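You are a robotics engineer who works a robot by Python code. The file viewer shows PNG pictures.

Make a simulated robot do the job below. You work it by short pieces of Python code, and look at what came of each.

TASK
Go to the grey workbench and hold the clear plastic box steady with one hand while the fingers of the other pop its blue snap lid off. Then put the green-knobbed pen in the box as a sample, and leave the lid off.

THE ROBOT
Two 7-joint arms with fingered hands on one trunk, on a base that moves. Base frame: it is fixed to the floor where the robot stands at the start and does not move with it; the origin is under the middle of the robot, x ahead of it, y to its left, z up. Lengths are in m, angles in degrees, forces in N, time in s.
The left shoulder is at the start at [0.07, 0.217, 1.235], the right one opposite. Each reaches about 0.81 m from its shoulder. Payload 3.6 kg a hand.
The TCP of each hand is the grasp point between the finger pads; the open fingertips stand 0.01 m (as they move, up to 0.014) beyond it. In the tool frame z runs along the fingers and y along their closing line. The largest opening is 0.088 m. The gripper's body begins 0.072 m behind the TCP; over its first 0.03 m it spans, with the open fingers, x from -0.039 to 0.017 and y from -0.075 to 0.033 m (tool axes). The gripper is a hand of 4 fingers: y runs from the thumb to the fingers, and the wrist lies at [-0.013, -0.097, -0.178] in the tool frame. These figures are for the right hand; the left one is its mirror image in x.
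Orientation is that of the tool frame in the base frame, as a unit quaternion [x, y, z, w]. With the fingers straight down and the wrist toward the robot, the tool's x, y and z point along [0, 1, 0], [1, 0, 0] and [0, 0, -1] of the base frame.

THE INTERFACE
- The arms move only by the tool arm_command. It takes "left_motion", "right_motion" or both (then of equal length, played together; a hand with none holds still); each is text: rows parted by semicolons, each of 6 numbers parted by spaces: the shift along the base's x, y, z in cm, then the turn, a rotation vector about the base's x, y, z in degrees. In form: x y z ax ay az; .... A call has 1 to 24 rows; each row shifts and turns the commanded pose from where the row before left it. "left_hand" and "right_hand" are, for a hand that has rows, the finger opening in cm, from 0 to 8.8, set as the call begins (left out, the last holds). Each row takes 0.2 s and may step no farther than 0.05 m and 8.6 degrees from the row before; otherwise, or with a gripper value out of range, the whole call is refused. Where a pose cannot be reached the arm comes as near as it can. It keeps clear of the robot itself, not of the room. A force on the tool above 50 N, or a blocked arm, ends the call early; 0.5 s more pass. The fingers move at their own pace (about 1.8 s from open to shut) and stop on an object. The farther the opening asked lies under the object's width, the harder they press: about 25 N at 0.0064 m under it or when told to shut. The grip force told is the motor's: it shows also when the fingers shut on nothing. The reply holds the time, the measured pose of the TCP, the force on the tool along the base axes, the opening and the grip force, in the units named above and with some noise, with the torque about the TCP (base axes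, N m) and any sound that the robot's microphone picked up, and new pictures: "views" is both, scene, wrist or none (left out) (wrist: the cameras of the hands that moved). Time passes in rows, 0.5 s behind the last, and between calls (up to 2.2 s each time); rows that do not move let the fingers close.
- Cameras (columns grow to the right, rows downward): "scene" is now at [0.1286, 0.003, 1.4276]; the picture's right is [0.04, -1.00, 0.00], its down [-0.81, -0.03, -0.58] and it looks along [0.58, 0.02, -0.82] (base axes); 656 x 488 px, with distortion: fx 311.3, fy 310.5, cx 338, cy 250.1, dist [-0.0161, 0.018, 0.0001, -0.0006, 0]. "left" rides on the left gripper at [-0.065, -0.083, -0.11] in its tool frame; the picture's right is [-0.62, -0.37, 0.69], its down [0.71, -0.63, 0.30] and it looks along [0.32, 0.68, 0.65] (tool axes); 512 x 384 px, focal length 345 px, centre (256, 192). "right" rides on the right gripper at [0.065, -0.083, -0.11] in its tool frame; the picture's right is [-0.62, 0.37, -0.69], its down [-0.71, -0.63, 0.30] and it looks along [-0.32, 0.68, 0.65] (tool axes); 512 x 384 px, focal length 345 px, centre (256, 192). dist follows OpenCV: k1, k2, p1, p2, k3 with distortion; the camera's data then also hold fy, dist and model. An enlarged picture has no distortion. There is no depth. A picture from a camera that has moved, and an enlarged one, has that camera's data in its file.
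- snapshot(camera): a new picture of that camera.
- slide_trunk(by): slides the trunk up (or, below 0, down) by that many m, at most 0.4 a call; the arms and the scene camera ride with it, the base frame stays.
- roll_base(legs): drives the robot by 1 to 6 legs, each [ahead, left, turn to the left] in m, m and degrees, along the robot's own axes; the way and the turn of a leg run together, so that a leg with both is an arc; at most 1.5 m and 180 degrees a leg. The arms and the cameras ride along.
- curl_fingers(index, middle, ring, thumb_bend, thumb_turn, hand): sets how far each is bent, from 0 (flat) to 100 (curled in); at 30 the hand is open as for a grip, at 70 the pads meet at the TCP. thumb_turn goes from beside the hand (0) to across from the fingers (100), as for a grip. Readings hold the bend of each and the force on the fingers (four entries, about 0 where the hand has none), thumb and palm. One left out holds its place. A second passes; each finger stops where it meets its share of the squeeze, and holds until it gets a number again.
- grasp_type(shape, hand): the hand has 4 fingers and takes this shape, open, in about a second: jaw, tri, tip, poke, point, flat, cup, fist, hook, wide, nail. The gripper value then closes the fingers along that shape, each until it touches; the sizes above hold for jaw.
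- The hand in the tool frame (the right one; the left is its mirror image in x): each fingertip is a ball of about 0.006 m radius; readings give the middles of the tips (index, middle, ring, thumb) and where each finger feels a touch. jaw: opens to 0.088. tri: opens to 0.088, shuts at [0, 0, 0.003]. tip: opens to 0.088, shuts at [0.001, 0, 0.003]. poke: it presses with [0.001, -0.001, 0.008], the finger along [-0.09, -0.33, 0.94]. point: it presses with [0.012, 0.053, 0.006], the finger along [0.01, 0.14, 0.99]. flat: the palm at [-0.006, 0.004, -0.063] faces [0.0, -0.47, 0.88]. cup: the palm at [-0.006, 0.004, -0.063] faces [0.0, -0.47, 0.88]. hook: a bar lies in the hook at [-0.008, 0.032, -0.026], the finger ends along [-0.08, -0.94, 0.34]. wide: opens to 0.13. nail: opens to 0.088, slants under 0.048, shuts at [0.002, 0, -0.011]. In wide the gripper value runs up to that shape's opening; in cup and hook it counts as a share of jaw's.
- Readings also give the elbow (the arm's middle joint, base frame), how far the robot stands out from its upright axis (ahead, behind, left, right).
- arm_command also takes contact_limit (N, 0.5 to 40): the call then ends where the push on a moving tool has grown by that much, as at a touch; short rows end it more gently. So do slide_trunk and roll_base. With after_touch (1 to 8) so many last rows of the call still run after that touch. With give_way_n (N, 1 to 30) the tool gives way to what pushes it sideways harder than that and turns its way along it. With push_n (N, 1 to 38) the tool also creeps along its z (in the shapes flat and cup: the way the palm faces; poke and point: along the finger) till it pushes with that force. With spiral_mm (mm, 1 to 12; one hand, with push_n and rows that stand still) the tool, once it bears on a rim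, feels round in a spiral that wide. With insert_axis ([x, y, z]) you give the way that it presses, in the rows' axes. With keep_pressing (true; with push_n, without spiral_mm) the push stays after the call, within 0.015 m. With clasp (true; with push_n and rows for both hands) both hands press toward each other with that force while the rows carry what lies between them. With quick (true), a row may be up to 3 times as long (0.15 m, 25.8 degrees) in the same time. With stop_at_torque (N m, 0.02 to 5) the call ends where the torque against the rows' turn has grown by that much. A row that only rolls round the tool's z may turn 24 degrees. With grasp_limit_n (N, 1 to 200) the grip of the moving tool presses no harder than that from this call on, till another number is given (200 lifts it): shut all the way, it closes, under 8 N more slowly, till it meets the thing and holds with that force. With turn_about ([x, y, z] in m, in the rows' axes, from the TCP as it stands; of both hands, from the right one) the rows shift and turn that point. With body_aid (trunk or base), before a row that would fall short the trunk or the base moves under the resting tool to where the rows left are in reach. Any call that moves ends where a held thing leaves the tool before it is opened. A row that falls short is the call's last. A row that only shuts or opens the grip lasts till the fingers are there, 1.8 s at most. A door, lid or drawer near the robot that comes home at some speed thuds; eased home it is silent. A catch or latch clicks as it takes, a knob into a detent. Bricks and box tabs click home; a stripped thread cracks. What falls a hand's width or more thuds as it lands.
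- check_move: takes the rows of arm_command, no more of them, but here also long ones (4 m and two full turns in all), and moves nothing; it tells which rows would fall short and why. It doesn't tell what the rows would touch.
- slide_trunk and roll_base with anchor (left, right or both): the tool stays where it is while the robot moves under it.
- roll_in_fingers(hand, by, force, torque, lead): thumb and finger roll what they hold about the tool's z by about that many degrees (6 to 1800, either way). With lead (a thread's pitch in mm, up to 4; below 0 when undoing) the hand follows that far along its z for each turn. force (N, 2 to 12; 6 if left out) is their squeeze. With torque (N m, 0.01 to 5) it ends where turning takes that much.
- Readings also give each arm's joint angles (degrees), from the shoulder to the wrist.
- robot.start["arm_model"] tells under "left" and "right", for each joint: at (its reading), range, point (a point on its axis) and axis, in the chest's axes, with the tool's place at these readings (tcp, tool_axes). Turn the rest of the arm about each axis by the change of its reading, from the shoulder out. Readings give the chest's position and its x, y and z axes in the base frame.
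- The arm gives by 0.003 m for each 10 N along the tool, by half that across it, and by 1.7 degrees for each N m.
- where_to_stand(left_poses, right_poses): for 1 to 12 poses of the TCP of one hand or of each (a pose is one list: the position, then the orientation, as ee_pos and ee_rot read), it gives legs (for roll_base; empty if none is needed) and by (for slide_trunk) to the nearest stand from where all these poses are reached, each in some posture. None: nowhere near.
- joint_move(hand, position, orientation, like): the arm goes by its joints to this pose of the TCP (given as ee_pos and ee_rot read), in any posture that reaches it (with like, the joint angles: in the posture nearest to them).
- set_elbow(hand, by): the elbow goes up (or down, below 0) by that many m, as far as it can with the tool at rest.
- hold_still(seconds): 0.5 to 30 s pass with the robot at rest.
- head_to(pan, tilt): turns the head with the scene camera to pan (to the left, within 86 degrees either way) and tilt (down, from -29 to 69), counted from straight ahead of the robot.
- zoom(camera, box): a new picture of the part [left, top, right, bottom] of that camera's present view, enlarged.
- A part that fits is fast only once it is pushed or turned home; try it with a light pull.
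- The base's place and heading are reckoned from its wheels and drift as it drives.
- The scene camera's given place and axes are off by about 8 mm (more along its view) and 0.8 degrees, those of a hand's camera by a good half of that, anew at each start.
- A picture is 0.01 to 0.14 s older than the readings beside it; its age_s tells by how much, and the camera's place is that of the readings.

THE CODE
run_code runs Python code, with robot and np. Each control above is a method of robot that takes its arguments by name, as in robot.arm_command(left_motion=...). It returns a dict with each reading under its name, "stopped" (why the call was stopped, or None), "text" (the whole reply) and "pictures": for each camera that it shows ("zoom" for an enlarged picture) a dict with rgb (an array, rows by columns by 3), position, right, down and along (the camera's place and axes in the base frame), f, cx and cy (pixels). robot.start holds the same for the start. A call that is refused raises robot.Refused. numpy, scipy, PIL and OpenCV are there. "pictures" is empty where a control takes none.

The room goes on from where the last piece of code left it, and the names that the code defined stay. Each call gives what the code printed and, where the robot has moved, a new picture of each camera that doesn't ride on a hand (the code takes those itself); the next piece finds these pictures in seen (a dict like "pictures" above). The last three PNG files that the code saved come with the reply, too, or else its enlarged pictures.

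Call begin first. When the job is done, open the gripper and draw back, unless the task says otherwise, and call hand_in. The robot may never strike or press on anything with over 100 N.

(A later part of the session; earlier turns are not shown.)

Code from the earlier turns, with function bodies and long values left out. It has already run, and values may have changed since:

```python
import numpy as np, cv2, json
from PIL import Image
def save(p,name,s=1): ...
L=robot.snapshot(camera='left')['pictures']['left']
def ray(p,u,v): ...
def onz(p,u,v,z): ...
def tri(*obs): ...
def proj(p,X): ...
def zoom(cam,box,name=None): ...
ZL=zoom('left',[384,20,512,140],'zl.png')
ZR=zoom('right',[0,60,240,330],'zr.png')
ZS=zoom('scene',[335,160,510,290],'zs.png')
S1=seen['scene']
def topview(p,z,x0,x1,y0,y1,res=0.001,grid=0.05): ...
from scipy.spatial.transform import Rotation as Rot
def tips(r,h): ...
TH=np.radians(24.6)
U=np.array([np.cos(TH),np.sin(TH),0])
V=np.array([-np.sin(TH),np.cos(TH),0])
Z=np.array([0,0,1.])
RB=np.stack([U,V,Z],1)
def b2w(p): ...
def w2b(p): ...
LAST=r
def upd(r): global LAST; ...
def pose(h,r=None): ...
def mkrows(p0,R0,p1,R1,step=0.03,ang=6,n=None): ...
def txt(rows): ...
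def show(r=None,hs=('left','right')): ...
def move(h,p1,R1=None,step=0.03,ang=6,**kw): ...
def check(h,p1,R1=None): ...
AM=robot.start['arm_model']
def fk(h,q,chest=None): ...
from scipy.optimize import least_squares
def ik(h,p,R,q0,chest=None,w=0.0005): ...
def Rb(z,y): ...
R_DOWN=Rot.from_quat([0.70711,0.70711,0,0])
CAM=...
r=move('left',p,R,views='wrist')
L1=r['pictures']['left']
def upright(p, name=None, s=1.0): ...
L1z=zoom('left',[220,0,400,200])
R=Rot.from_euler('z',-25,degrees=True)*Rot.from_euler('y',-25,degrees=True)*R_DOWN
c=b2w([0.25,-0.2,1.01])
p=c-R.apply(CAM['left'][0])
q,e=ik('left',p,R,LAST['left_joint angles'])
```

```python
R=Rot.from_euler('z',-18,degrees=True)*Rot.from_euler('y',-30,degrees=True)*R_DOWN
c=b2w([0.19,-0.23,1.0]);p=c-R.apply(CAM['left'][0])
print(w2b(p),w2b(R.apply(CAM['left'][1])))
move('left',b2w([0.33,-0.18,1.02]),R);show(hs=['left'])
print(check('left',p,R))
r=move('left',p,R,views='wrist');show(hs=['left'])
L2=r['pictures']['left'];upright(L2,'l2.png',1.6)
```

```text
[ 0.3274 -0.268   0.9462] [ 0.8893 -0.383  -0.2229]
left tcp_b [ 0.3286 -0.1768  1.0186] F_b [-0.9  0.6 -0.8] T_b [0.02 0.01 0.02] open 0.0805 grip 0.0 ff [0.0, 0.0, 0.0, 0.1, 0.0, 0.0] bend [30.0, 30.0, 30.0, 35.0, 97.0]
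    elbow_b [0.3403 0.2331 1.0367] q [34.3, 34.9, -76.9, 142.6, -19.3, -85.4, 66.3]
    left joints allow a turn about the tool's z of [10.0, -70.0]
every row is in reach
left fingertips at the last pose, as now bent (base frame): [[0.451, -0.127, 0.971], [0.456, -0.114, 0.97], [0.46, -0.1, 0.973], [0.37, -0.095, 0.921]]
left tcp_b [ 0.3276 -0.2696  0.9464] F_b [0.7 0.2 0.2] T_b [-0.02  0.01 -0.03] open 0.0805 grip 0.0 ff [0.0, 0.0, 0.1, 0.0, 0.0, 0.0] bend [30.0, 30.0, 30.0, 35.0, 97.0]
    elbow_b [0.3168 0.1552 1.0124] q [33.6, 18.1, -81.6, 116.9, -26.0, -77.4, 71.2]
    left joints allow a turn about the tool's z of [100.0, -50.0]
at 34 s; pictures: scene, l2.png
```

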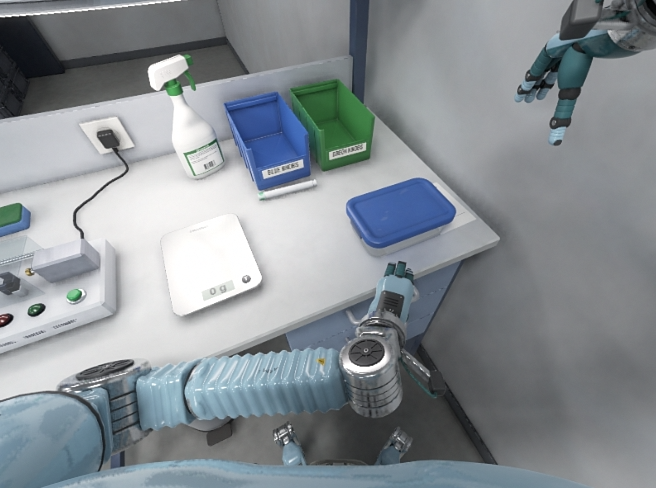

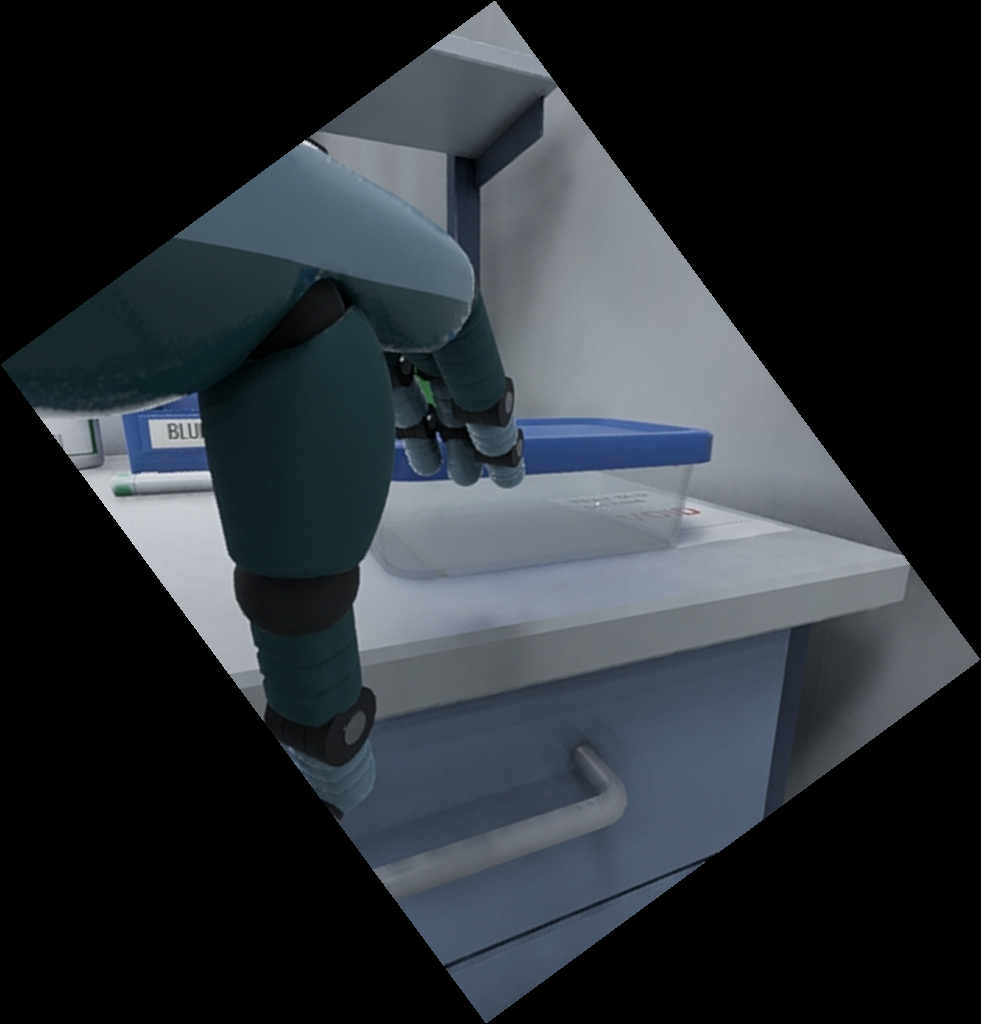

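```python
L2z=zoom('left',[190,20,390,220]);upright(L2z,'l2z.png',1.7)
R=Rot.from_euler('z',10,degrees=True)*Rot.from_euler('y',-33,degrees=True)*R_DOWN
c=b2w([0.19,-0.235,0.97]);p=c-R.apply(CAM['left'][0])
print(w2b(p),w2b(R.apply(CAM['left'][1])))
print(check('left',p,R))
```

```text
[ 0.3317 -0.2047  0.923 ] [ 0.9751  0.0767 -0.1748]
every row is in reach
left fingertips at the last pose, as now bent (base frame): [[0.431, -0.045, 0.949], [0.429, -0.031, 0.949], [0.426, -0.018, 0.952], [0.347, -0.055, 0.895]]
at 36 s; pictures: scene, l2z.png
```

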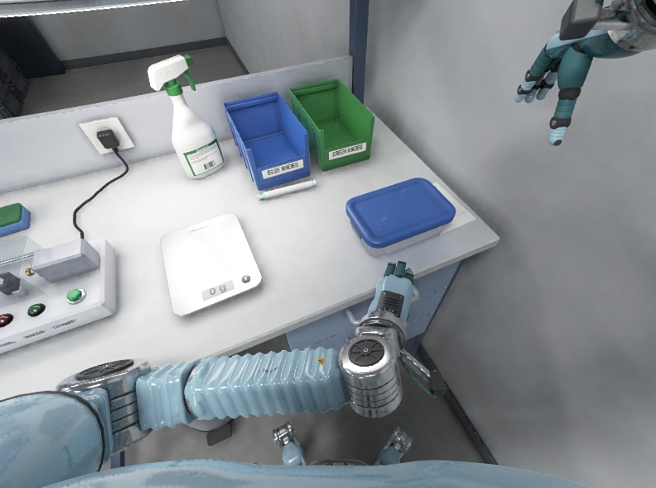

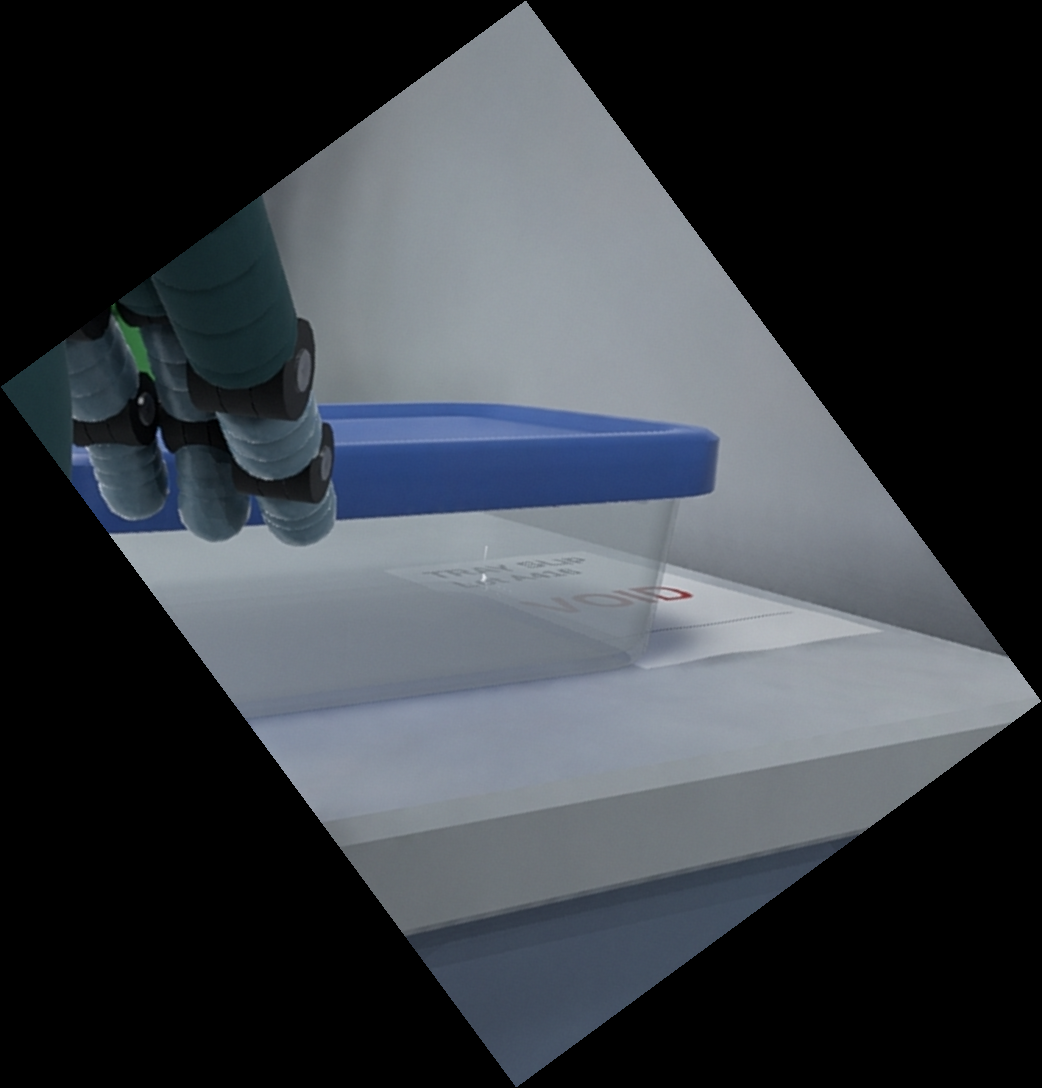

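```python
r=move('left',p,R,views='wrist');show(hs=['left'])
L3=r['pictures']['left'];upright(L3,'l3.png',1.6)
L3z=zoom('left',[200,0,460,240]);upright(L3z,'l3z.png',1.7)
```

```text
left tcp_b [ 0.332  -0.2039  0.9244] F_b [-0.6 -0.3  0.4] T_b [0.01 0.   0.03] open 0.0805 grip 0.0 ff [0.1, 0.1, 0.0, 0.1, 0.0, 0.0] bend [30.0, 30.0, 30.0, 35.0, 97.0]
    elbow_b [0.279  0.1526 0.988 ] q [25.4, 14.0, -84.5, 112.8, -44.9, -101.8, 83.3]
    left joints allow a turn about the tool's z of [240.0, -40.0]
at 40 s; pictures: scene, l3.png, l3z.png
```

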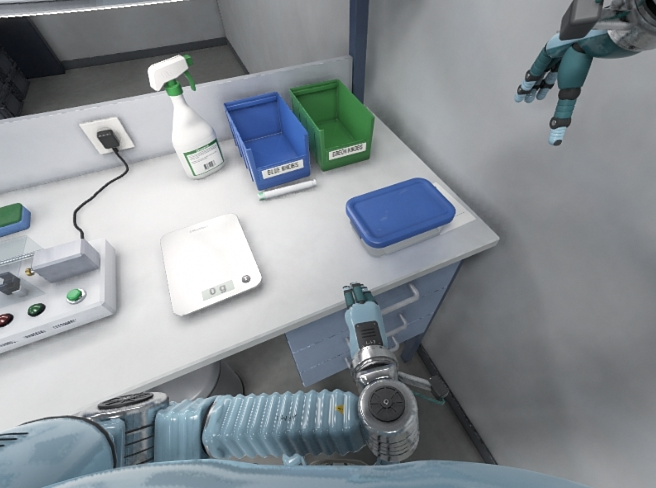

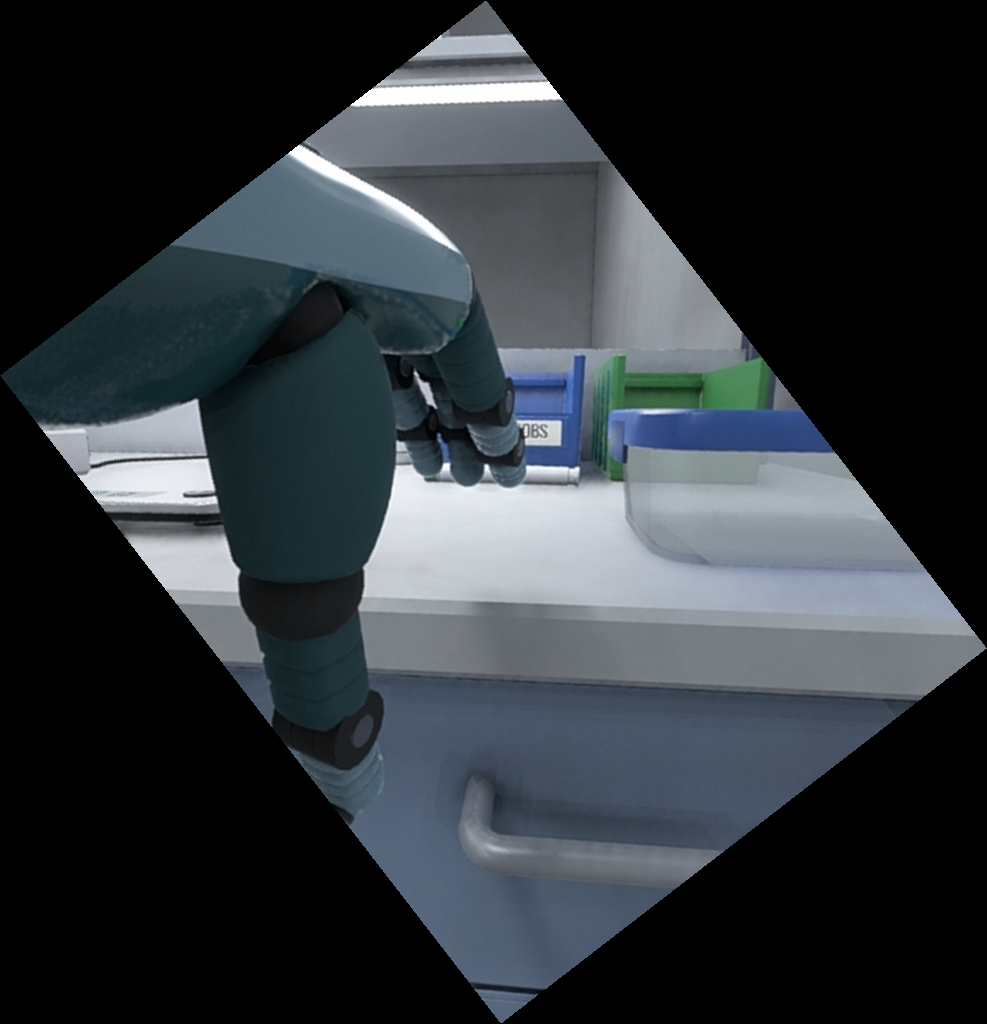

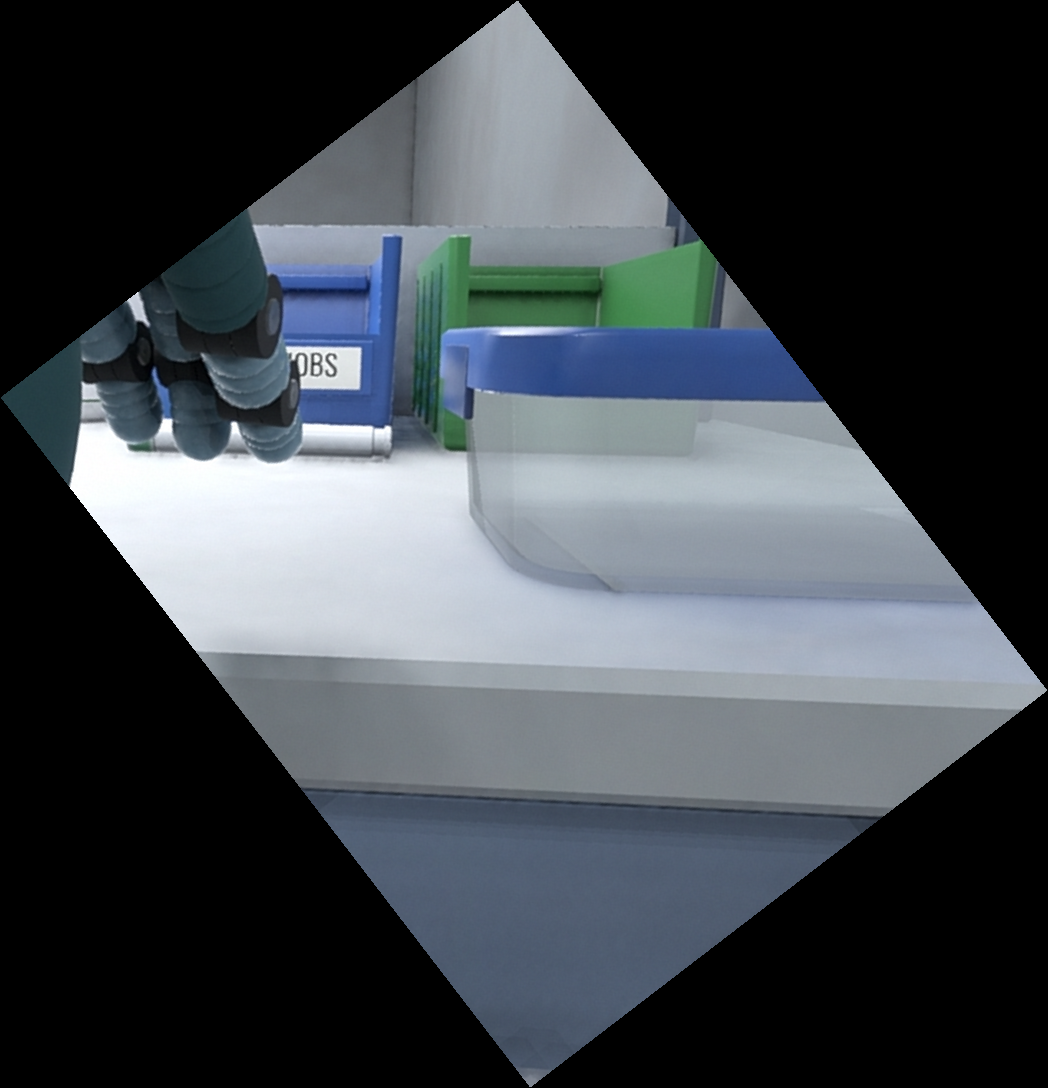

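```python
R=Rot.from_euler('z',-14,degrees=True)*Rot.from_euler('y',-40,degrees=True)*R_DOWN
c=b2w([0.18,-0.27,0.945]);p=c-R.apply(CAM['left'][0])
print(w2b(p),w2b(R.apply(CAM['left'][1])))
print(check('left',p,R))
r=move('left',p,R,views='wrist');show(hs=['left'])
L4=r['pictures']['left'];upright(L4,'l4.png',1.6)
L4z=zoom('left',[210,10,400,200]);upright(L4z,'l4z.png',1.7)
```

```text
[ 0.3255 -0.303   0.9141] [ 0.9333 -0.3356 -0.0608]
every row is in reach
left fingertips at the last pose, as now bent (base frame): [[0.46, -0.155, 0.944], [0.464, -0.142, 0.943], [0.466, -0.128, 0.946], [0.386, -0.132, 0.88]]
left tcp_b [ 0.3247 -0.3025  0.9127] F_b [-1.4  0.2 -0.6] T_b [-0.01  0.    0.01] open 0.0805 grip 0.3 ff [0.0, 0.1, 0.0, 0.1, 0.0, 0.0] bend [30.0, 30.0, 30.0, 35.0, 97.0]
    elbow_b [0.303  0.1264 1.0046] q [33.2, 10.8, -88.7, 101.6, -42.7, -76.3, 85.4]
    left joints allow a turn about the tool's z of [120.0, -40.0]
at 44 s; pictures: scene, l4.png, l4z.png
```

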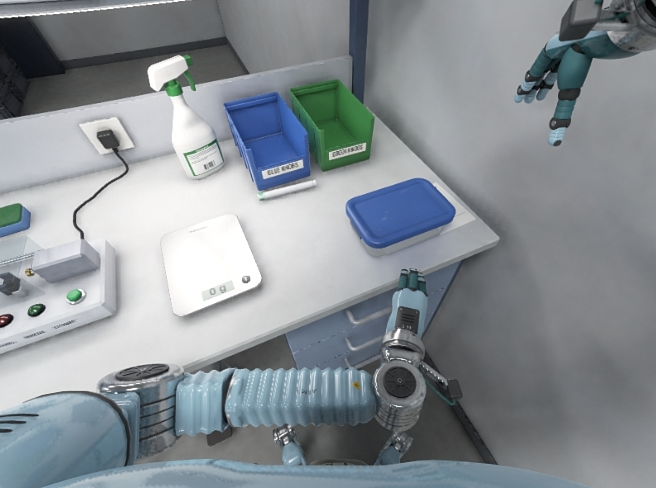

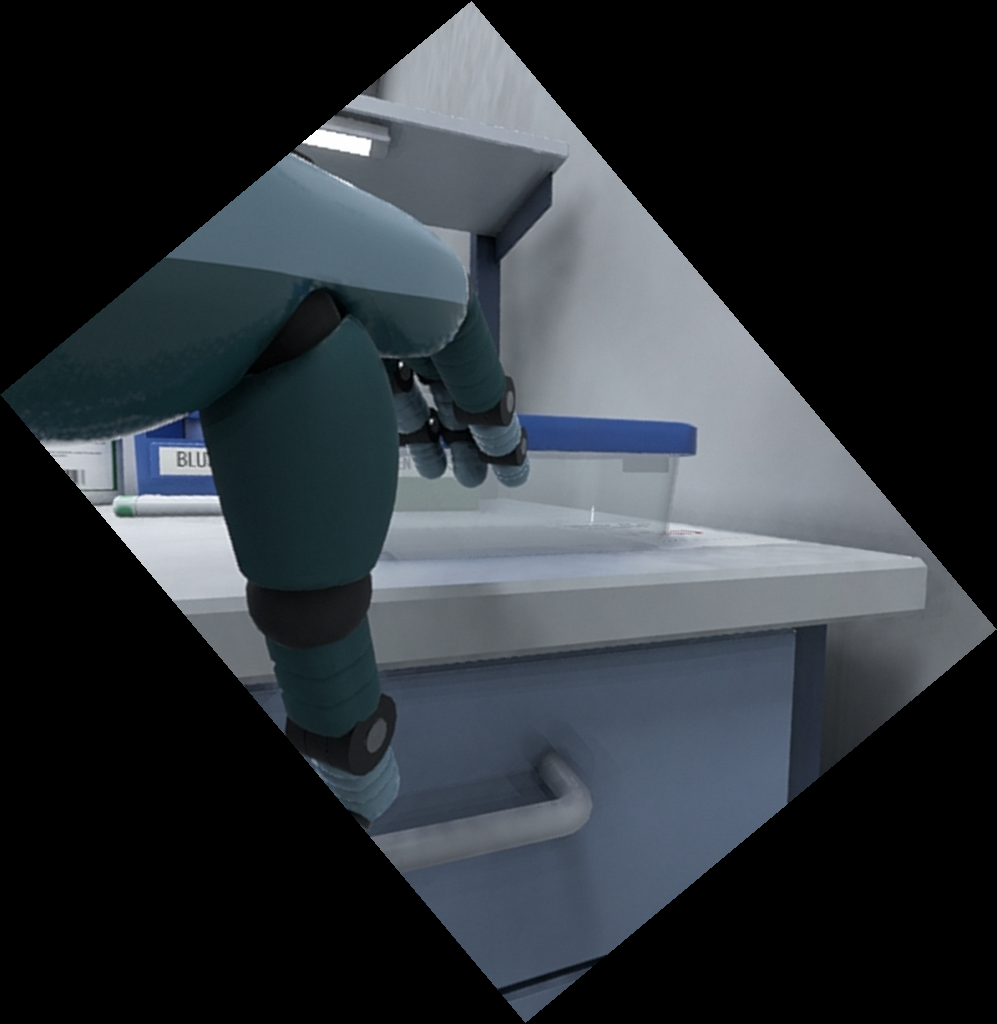

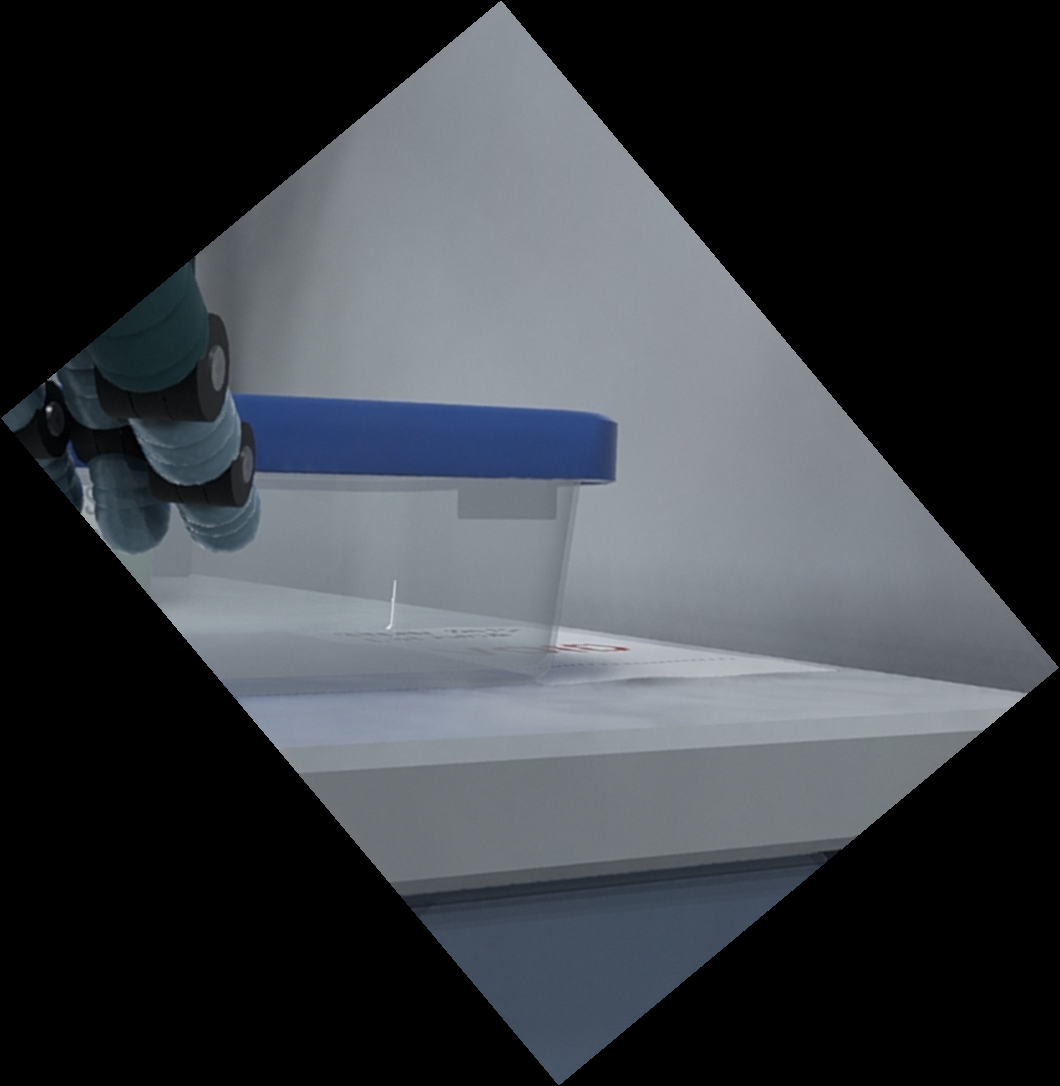

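```python
def bluemask(p):
    a=p['rgb'].astype(float);m=((a[...,2]-a[...,0]>35)&(a[...,2]-a[...,1]>22)).astype(np.uint8)
    n,l,st,c=cv2.connectedComponentsWithStats(m);k=1+np.argmax(st[1:,4]);return (l==k).astype(np.uint8)
def rrect(a,b,r,n=7):
    pts=[]
    for k,(sx,sy) in enumerate([(1,1),(-1,1),(-1,-1),(1,-1)]):
        for t in np.linspace(0,np.pi/2,n)+k*np.pi/2: pts.append([sx*(a-r)+r*np.cos(t),sy*(b-r)+r*np.sin(t)])
    return np.array(pts)
def place(pts,z,cu,cv,yaw):
    c,s=np.cos(yaw),np.sin(yaw)
    return np.stack([cu+c*pts[:,0]-s*pts[:,1],cv+s*pts[:,0]+c*pts[:,1],np.full(len(pts),z)],1)@RB.T
def lidpts(x):
    cu,cv,yaw,a,b,r,z0,z1=x[:8];f=0.003
    return np.vstack([place(rrect(a,b,r),z0,cu,cv,yaw),place(rrect(a,b,r),z1-f,cu,cv,yaw),place(rrect(a-f,b-f,r-f),z1,cu,cv,yaw)])
def adj(p,d):
    "camera with mount error d (3 shift in cam axes, 3 rotvec)"
    M=np.stack([p['right'],p['down'],p['along']],1);M2=M@Rot.from_rotvec(d[3:]).as_matrix()
    q=dict(p);q['position']=np.array(p['position'])+M@d[:3];q['right'],q['down'],q['along']=M2.T;return q
from scipy.spatial import ConvexHull
def hulld(uv,pts):
    eq=ConvexHull(uv).equations;return (pts@eq[:,:2].T+eq[:,2]).max(1)
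views=[(ZL,0),(L1z,0),(L2z,0),(L3z,0),(L4z,0),(L,0),(ZS,1),(ZR,2)]
x0=np.r_[0.495,-0.37,0,0.068,0.103,0.025,0.952,0.97,np.zeros(18)]
E=[]
for p,k in views:
    m=bluemask(p)
    if p is L:
        a=p['rgb'].astype(float);m=((a[...,2]-a[...,0]>35)&(a[...,2]-a[...,1]>22)).astype(np.uint8);m[:,:390]=0
    c=max(cv2.findContours(m,cv2.RETR_EXTERNAL,cv2.CHAIN_APPROX_NONE)[0],key=len)[:,0].astype(float)
    H,Wd=m.shape;c=c[(c[:,0]>2)&(c[:,1]>2)&(c[:,0]<Wd-3)&(c[:,1]<H-3)]
    d=hulld(proj(p,lidpts(x0)),c);c=c[np.abs(d)<0.012*p['f']/0.3]
    E.append(c[::max(1,len(c)//120)])
tabobs=[(ZL,0,[(301,250),(318,279),(459,263),(471,294)]),(L1z,0,[(188,300.5),(221,323),(270.5,222.5),(303,249)]),(ZS,1,[(57,215),(55,238),(96,270),(95,297)])]
ptobs=[[(ZR,2,220,283),(ZS,1,528,222)],[(ZR,2,217.5,253),(ZS,1,486,196)],[(ZR,2,242,150),(ZS,1,379,85)]]+[[(p,k,*uv[i]) for p,k,uv in tabobs] for i in range(4)]
def res(x):
    o=[]
    for (p,k),c in zip(views,E): o.append((hulld(proj(adj(p,x[8+6*k:14+6*k]),lidpts(x)),c)+0.5)/p['f']*1000*0.5)
    for ob in ptobs: o.append(np.array(tri(*[(adj(p,x[8+6*k:14+6*k]),u,v) for p,k,u,v in ob])[1])*2000)
    for k,s in enumerate((0.55,1,0.55)): o.append(x[8+6*k:11+6*k]/(0.005*s));o.append(x[11+6*k:14+6*k]/(0.009*s))
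    return np.concatenate(o)
s=least_squares(res,x0,loss='soft_l1',x_scale=0.01);s=least_squares(res,s.x,loss='cauchy',x_scale=0.01);X=s.x;print(X[:8],X[8:].reshape(3,6),np.median(np.abs(s.fun)))
for ob in ptobs:
    t,e=tri(*[(adj(p,X[8+6*k:14+6*k]),u,v) for p,k,u,v in ob]);print(w2b(t),np.round(e,4))
def bodypts(B,X=X):
    a0,b0,a1,b1,r,zt=B
    return [place(rrect(a0,b0,r),zt,*X[:3]),place(rrect(a1,b1,r+a1-a0),X[6],*X[:3])]
def overlay(p,loops,s=1.5):
    im=cv2.resize(np.ascontiguousarray(p['rgb']),None,fx=s,fy=s,interpolation=cv2.INTER_CUBIC)
    for l in loops: cv2.polylines(im,[((proj(p,l)+0.5)*s*16-8).astype(np.int32)],True,(255,60,0),1,cv2.LINE_AA,4)
    return im
B=[X[3]-0.013,X[4]-0.013,X[3]-0.008,X[4]-0.008,0.015,0.9]
ims=[overlay(adj(p,X[8:14]),[lidpts(X)[:28],lidpts(X)[56:]]+bodypts(B)) for p in (L1z,L2z,L3z,L4z)]
Image.fromarray(np.vstack([np.hstack(ims[:2]),np.hstack(ims[2:])])).save('o.png')
```

```text
[ 0.5029 -0.3766  0.0099  0.0719  0.1059  0.0327  0.9702  0.9883] [[-0.0157 -0.0075 -0.013  -0.0226 -0.0019 -0.0138]
 [ 0.0341 -0.0067 -0.0142  0.0138 -0.049  -0.0034]
 [ 0.0188 -0.0004 -0.0147  0.0093 -0.0013 -0.0011]] 0.4789203443228648
[ 0.4565 -0.5676  0.911 ] [0.0016 0.0016]
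[ 0.4845 -0.5564  0.9133] [0.0018 0.0018]
[ 0.6081 -0.557   0.913 ] [0.0003 0.0003]
[ 0.5274 -0.2738  0.9795] [0.0007 0.0009 0.0013]
[ 0.5274 -0.2728  0.9598] [0.0008 0.0001 0.0006]
[ 0.4777 -0.2745  0.9803] [0.0004 0.001  0.0007]
[ 0.4776 -0.2742  0.9594] [0.001  0.0009 0.0003]
at 44 s; pictures: o.png
```

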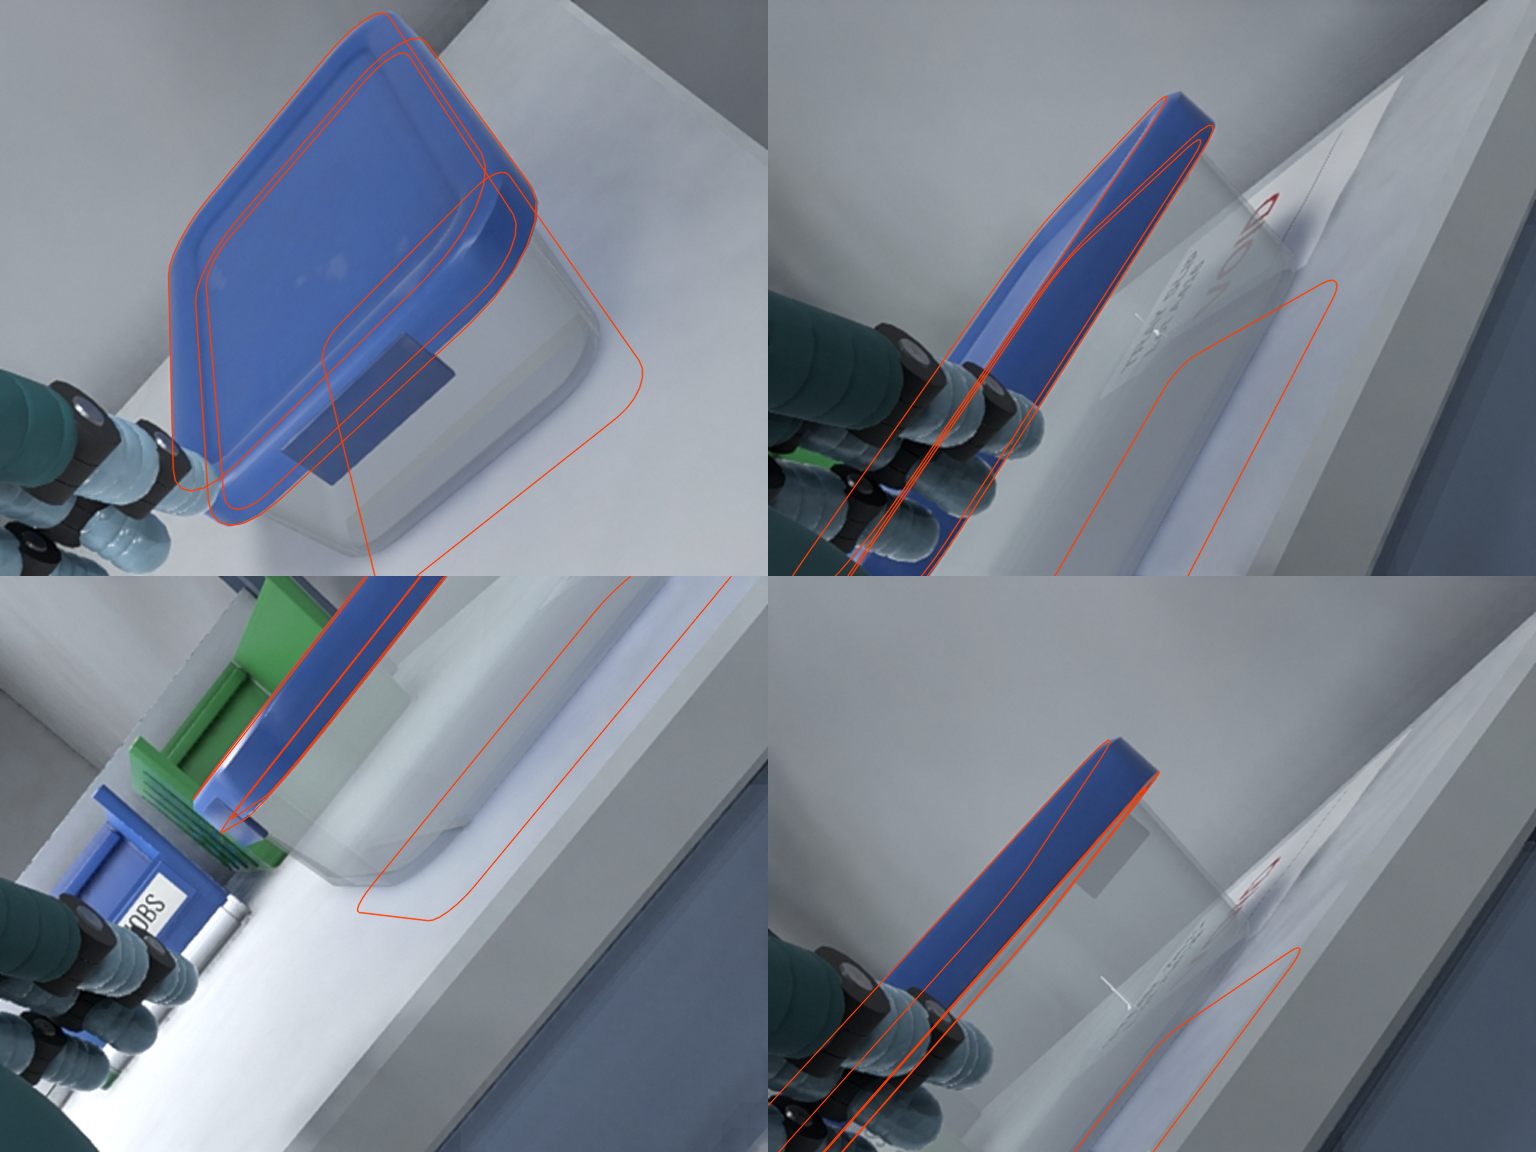

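```python
Rl=pose('left');tp=Rl[0]+Rl[1].apply(tips(LAST,'left'))
print(proj(L4,tp))
Lf=zoom('left',[170,130,270,230]);
im=cv2.resize(Lf['rgb'],None,fx=2,fy=2,interpolation=cv2.INTER_CUBIC)
for t,uv in zip(tp,proj(Lf,tp)):
    rr=0.006*Lf['f']/np.linalg.norm(t-Lf['position']);cv2.circle(im,tuple((uv*2).astype(int)),int(rr*2),(255,0,0),1)
Image.fromarray(im).save('f.png')
def rob(x,c=1.0): return np.sign(x)*np.sqrt(np.log1p((x/c)**2))*c
def res(x):
    o=[]
    for (p,k),c in zip(views,E): o.append(rob((hulld(proj(adj(p,x[8+6*k:14+6*k]),lidpts(x)),c)+0.5)/p['f']*1000/2)*0.25)
    for ob in ptobs: o.append(np.array(tri(*[(adj(p,x[8+6*k:14+6*k]),u,v) for p,k,u,v in ob])[1])*700)
    for k,s in enumerate((0.55,1,0.55)): o.append(x[8+6*k:11+6*k]/(0.005*s));o.append(x[11+6*k:14+6*k]/(0.009*s))
    return np.concatenate(o)
s=least_squares(res,x0,x_scale=0.01);X=s.x;print(X[:8],X[8:].reshape(3,6),np.median(np.abs(s.fun)))
for ob in ptobs:
    t,e=tri(*[(adj(p,X[8+6*k:14+6*k]),u,v) for p,k,u,v in ob]);print(w2b(t),np.round(e,4))
B=[X[3]-0.013,X[4]-0.013,X[3]-0.008,X[4]-0.008,0.02,X[6]-0.054]
ims=[overlay(adj(p,X[8:14]),[lidpts(X)[:28],lidpts(X)[56:]]+bodypts(B,X)) for p in (L1z,L2z,L3z,L4z)]
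Image.fromarray(np.vstack([np.hstack(ims[:2]),np.hstack(ims[2:])])).save('o.png')
```

```text
[[235.2612 179.6928]
 [220.3717 198.0764]
 [200.9728 214.1031]
 [321.3426 369.6822]]
[ 0.5012 -0.3769 -0.0001  0.0701  0.1053  0.0307  0.9549  0.9728] [[-0.0038  0.0017  0.0019 -0.0088  0.0008 -0.0069]
 [ 0.0042 -0.0025  0.0052  0.0052 -0.0039 -0.0025]
 [ 0.0027  0.0011  0.0012 -0.0043  0.004   0.0008]] 0.14744203849846405
[ 0.4499 -0.564   0.9032] [0.0003 0.0003]
[ 0.4774 -0.5532  0.9053] [0.0002 0.0002]
[ 0.5944 -0.5527  0.9083] [0.0014 0.0014]
[ 0.5248 -0.2719  0.9656] [0.0006 0.001  0.0012]
[ 0.525  -0.2713  0.946 ] [0.0004 0.0004 0.0004]
[ 0.4765 -0.2717  0.9663] [0.0007 0.0006 0.001 ]
[ 0.4765 -0.2718  0.9456] [0.0002 0.0001 0.0001]
at 46 s; pictures: f.png, o.png
```

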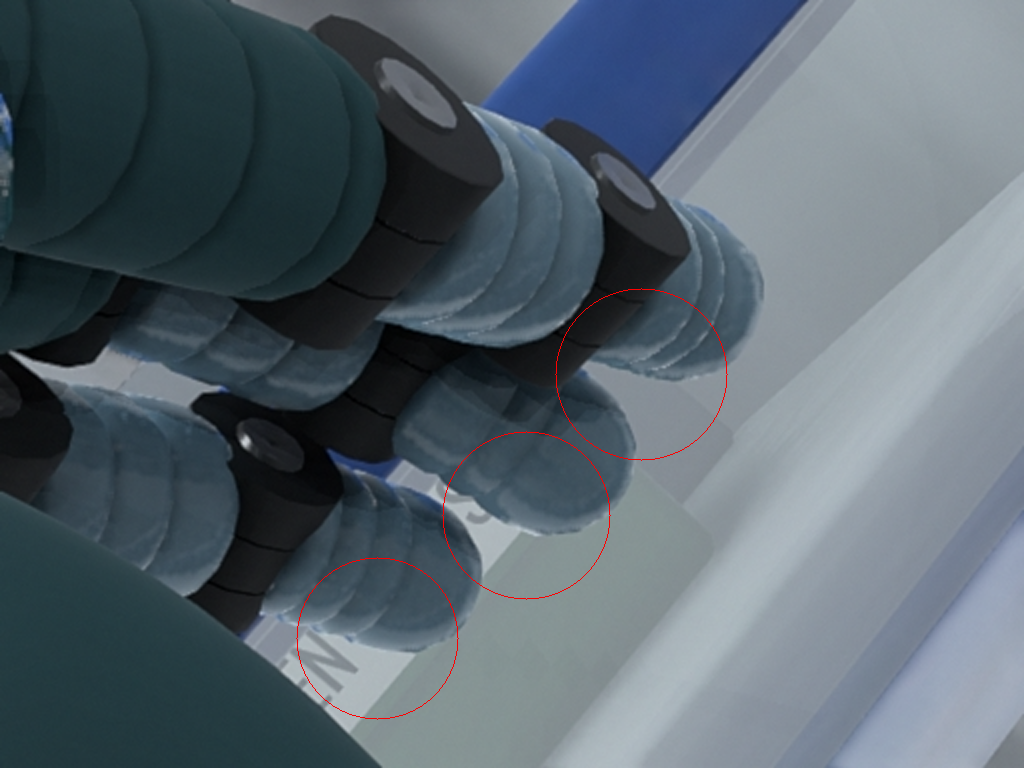

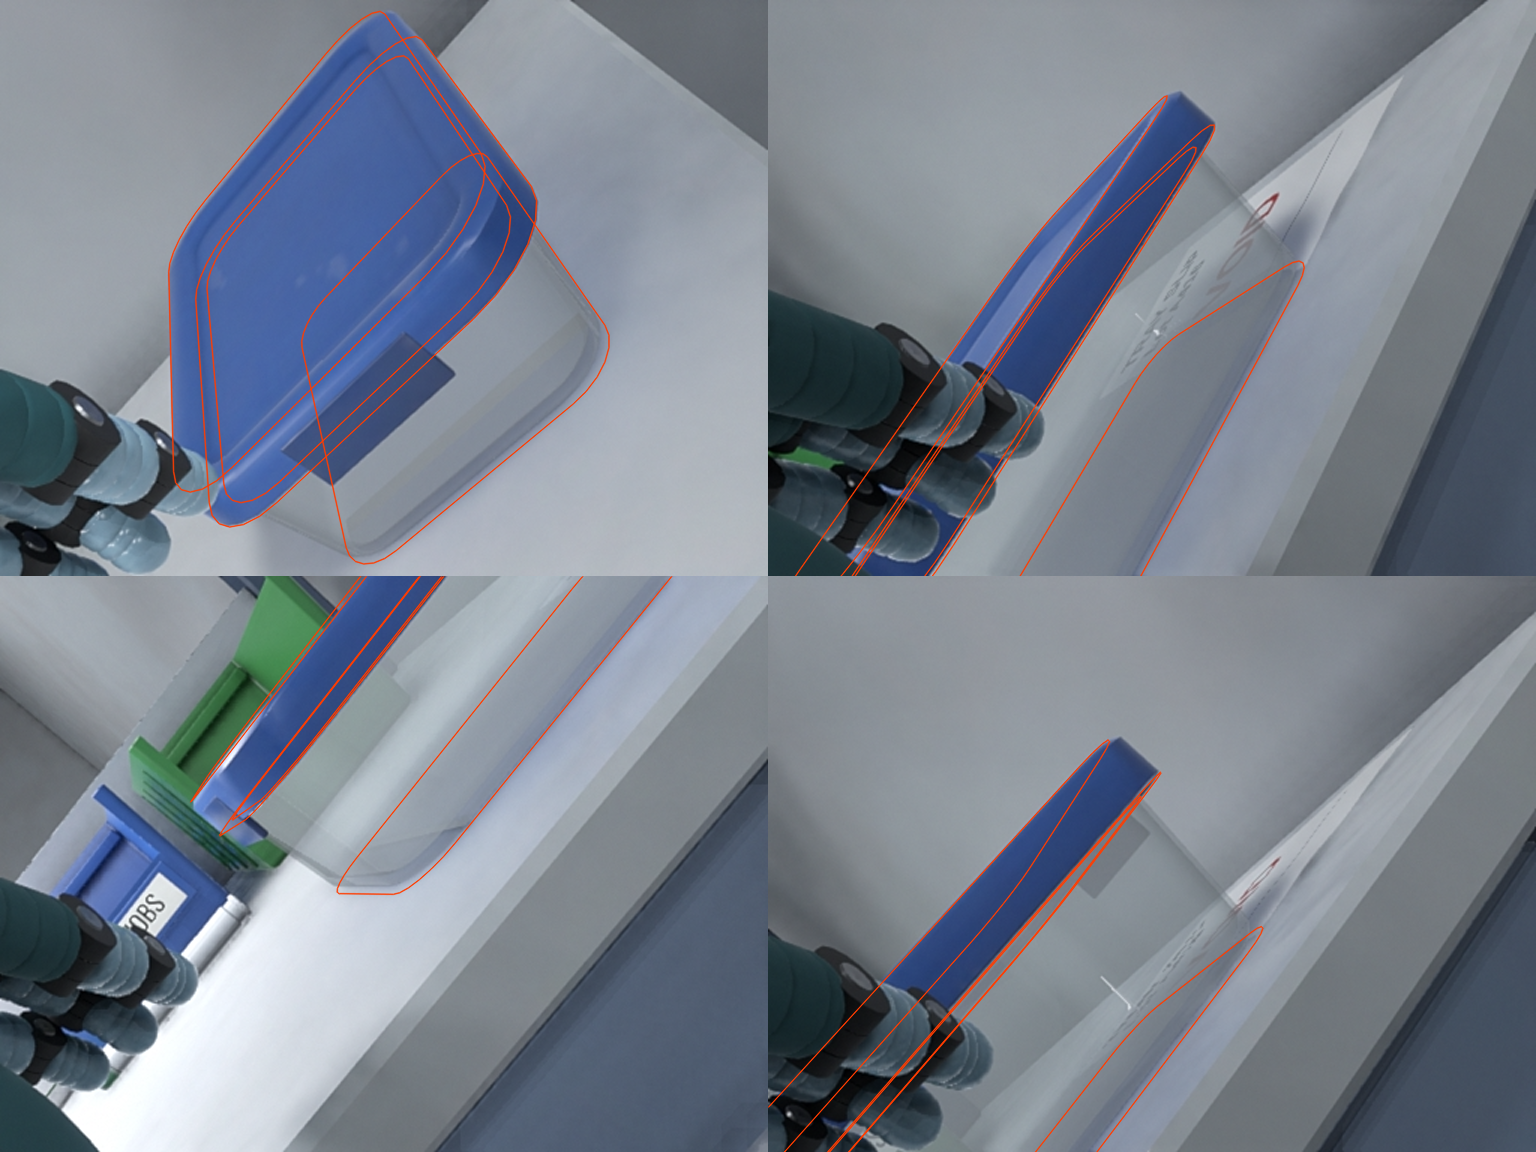

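```python
def Rhold(pitch,yaw,roll=0):
    # left hand from the left end; pitch down, yaw (toward +u), roll about the approach
    R0=Rb([0,-1,0],[1,0,0])
    return Rot.from_rotvec(Z*yaw,degrees=True)*Rot.from_rotvec(U*pitch,degrees=True)*Rot.from_rotvec(-V*roll,degrees=True)*R0
Rh=Rhold(12,5)
print(w2b(Rh.as_matrix().T))
p,R=pose('left')
move('left',p+b2w([0,0.02,0.13]),R);show(hs=['left'])
pt=b2w([0.49,-0.2,1.06])
print(check('left',pt,Rh))
q,e=ik('left',b2w([0.5,-0.31,0.936]),Rh,LAST['left_joint angles']);print(q,e,w2b(fk('left',q)[2]))
```

```text
[[-0.0181  0.2071 -0.9781]
 [ 0.9962  0.0872 -0.    ]
 [ 0.0853 -0.9744 -0.2079]]
left tcp_b [ 0.3255 -0.2829  1.0422] F_b [-0.1 -0.2  0. ] T_b [-0.02 -0.05  0.01] open 0.0805 grip 0.0 ff [0.0, 0.0, 0.1, 0.1, 0.0, 0.0] bend [30.0, 30.0, 30.0, 35.0, 97.0]
    elbow_b [0.3268 0.1251 1.0212] q [38.4, 12.0, -79.8, 121.7, -31.3, -86.9, 67.7]
    left joints allow a turn about the tool's z of [210.0, -40.0]
every row is in reach
left fingertips at the last pose, as now bent (base frame): [[0.575, 0.043, 1.065], [0.574, 0.045, 1.051], [0.571, 0.05, 1.038], [0.487, -0.005, 1.06]]
[  6.7099  -3.3299 -28.3809  86.9704 -22.0676 -15.1655 105.3169] 9.450913469394305e-07 [[ 0.1253  0.1061  1.2355]
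 [ 0.1537  0.168   1.2355]
 [ 0.1605  0.1595  1.1531]
 [ 0.1938  0.1167  0.9646]
 [ 0.2569  0.0326  0.9435]
 [ 0.388  -0.1426  0.9606]
 [ 0.4248 -0.1825  0.9515]]
at 50 s; pictures: scene
```

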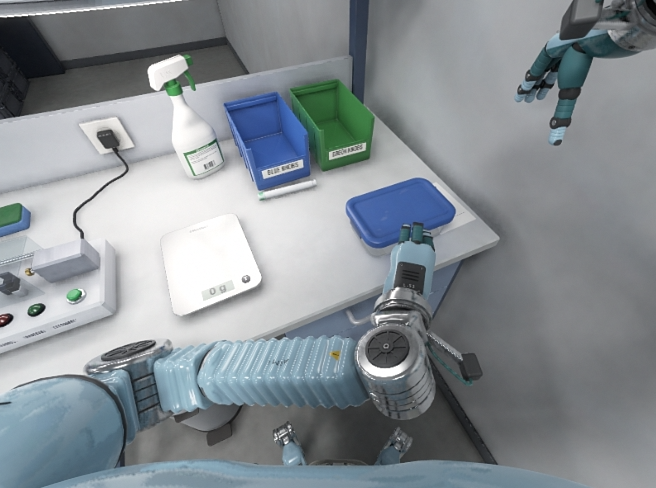

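```python
move('left',pt,Rh);
upd(robot.grasp_type(shape='wide',hand='left'))
upd(robot.arm_command(left_motion='0 0 0 0 0 0;0 0 0 0 0 0',left_hand=12.0));show(hs=['left']);print(tips(LAST,'left'))
p,R=pose('left')
S=robot.snapshot(camera='scene')['pictures']['scene'];uv=proj(S,p+R.apply([0,-0.02,-0.05]))[0];print(uv)
Hz=zoom('scene',[int(uv[0]-75),int(uv[1]-56),int(uv[0]+75),int(uv[1]+56)])
def toolview(pic,h,x=0,res=0.0002,r=None,y0=-0.11,y1=0.11,z0=-0.14,z1=0.03):
    p,R=pose(h,r)
    ys=np.arange(y1,y0,-res);zs=np.arange(z0,z1,res);Y,Zz=np.meshgrid(ys,zs,indexing='ij')
    uv=proj(pic,p+R.apply(np.stack([np.full(Y.size,x),Y.ravel(),Zz.ravel()],1))).astype(np.float32)
    im=cv2.remap(np.ascontiguousarray(pic['rgb']),uv[:,0].reshape(Y.shape),uv[:,1].reshape(Y.shape),cv2.INTER_CUBIC)
    for y in np.arange(-0.1,0.101,0.02):
        rr=int(round((y1-y)/res));cv2.line(im,(0,rr),(im.shape[1],rr),(255,255,0),1);cv2.putText(im,'%.2f'%y,(2,rr-2),0,0.5,(255,0,0),1)
    for z in np.arange(-0.14,0.03,0.02):
        c=int(round((z-z0)/res));cv2.line(im,(c,0),(c,im.shape[0]),(255,255,0),1);cv2.putText(im,'%.2f'%z,(c+2,14),0,0.5,(255,0,0),1)
    for t in tips(r or LAST,h): cv2.circle(im,(int((t[2]-z0)/res),int((y1-t[1])/res)),int(0.006/res),(255,0,0),1)
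    return im
Image.fromarray(toolview(adj(Hz,X[14:20]),'left',-0.005)).save('h.png');save(Hz,'hz.png',1.5)
```

```text
left tcp_b [ 0.4891 -0.2013  1.0606] F_b [ 0.1 -1.2 -0.1] T_b [ 0.   -0.01 -0.01] open 0.119 grip 0.0 ff [0.0, 0.1, 0.0, 0.0, 0.0, 0.1] bend [19.0, 20.0, 16.0, 0.0, 100.0]
    elbow_b [0.2919 0.2713 1.0129] q [15.0, 36.6, -40.3, 123.9, -11.2, -39.8, 131.0]
    left_mean force [0.04, 0.18, 0.07]
    right_mean force [-0.11, -0.18, -0.02]
    left joints allow a turn about the tool's z of [320.0, -120.0]
[[-0.0049  0.0632 -0.008 ]
 [ 0.0093  0.0648 -0.0057]
 [ 0.0235  0.0678 -0.0102]
 [-0.0001 -0.065  -0.0077]]
[304.3004 213.7566]
at 57 s; pictures: scene, h.png, hz.png
```

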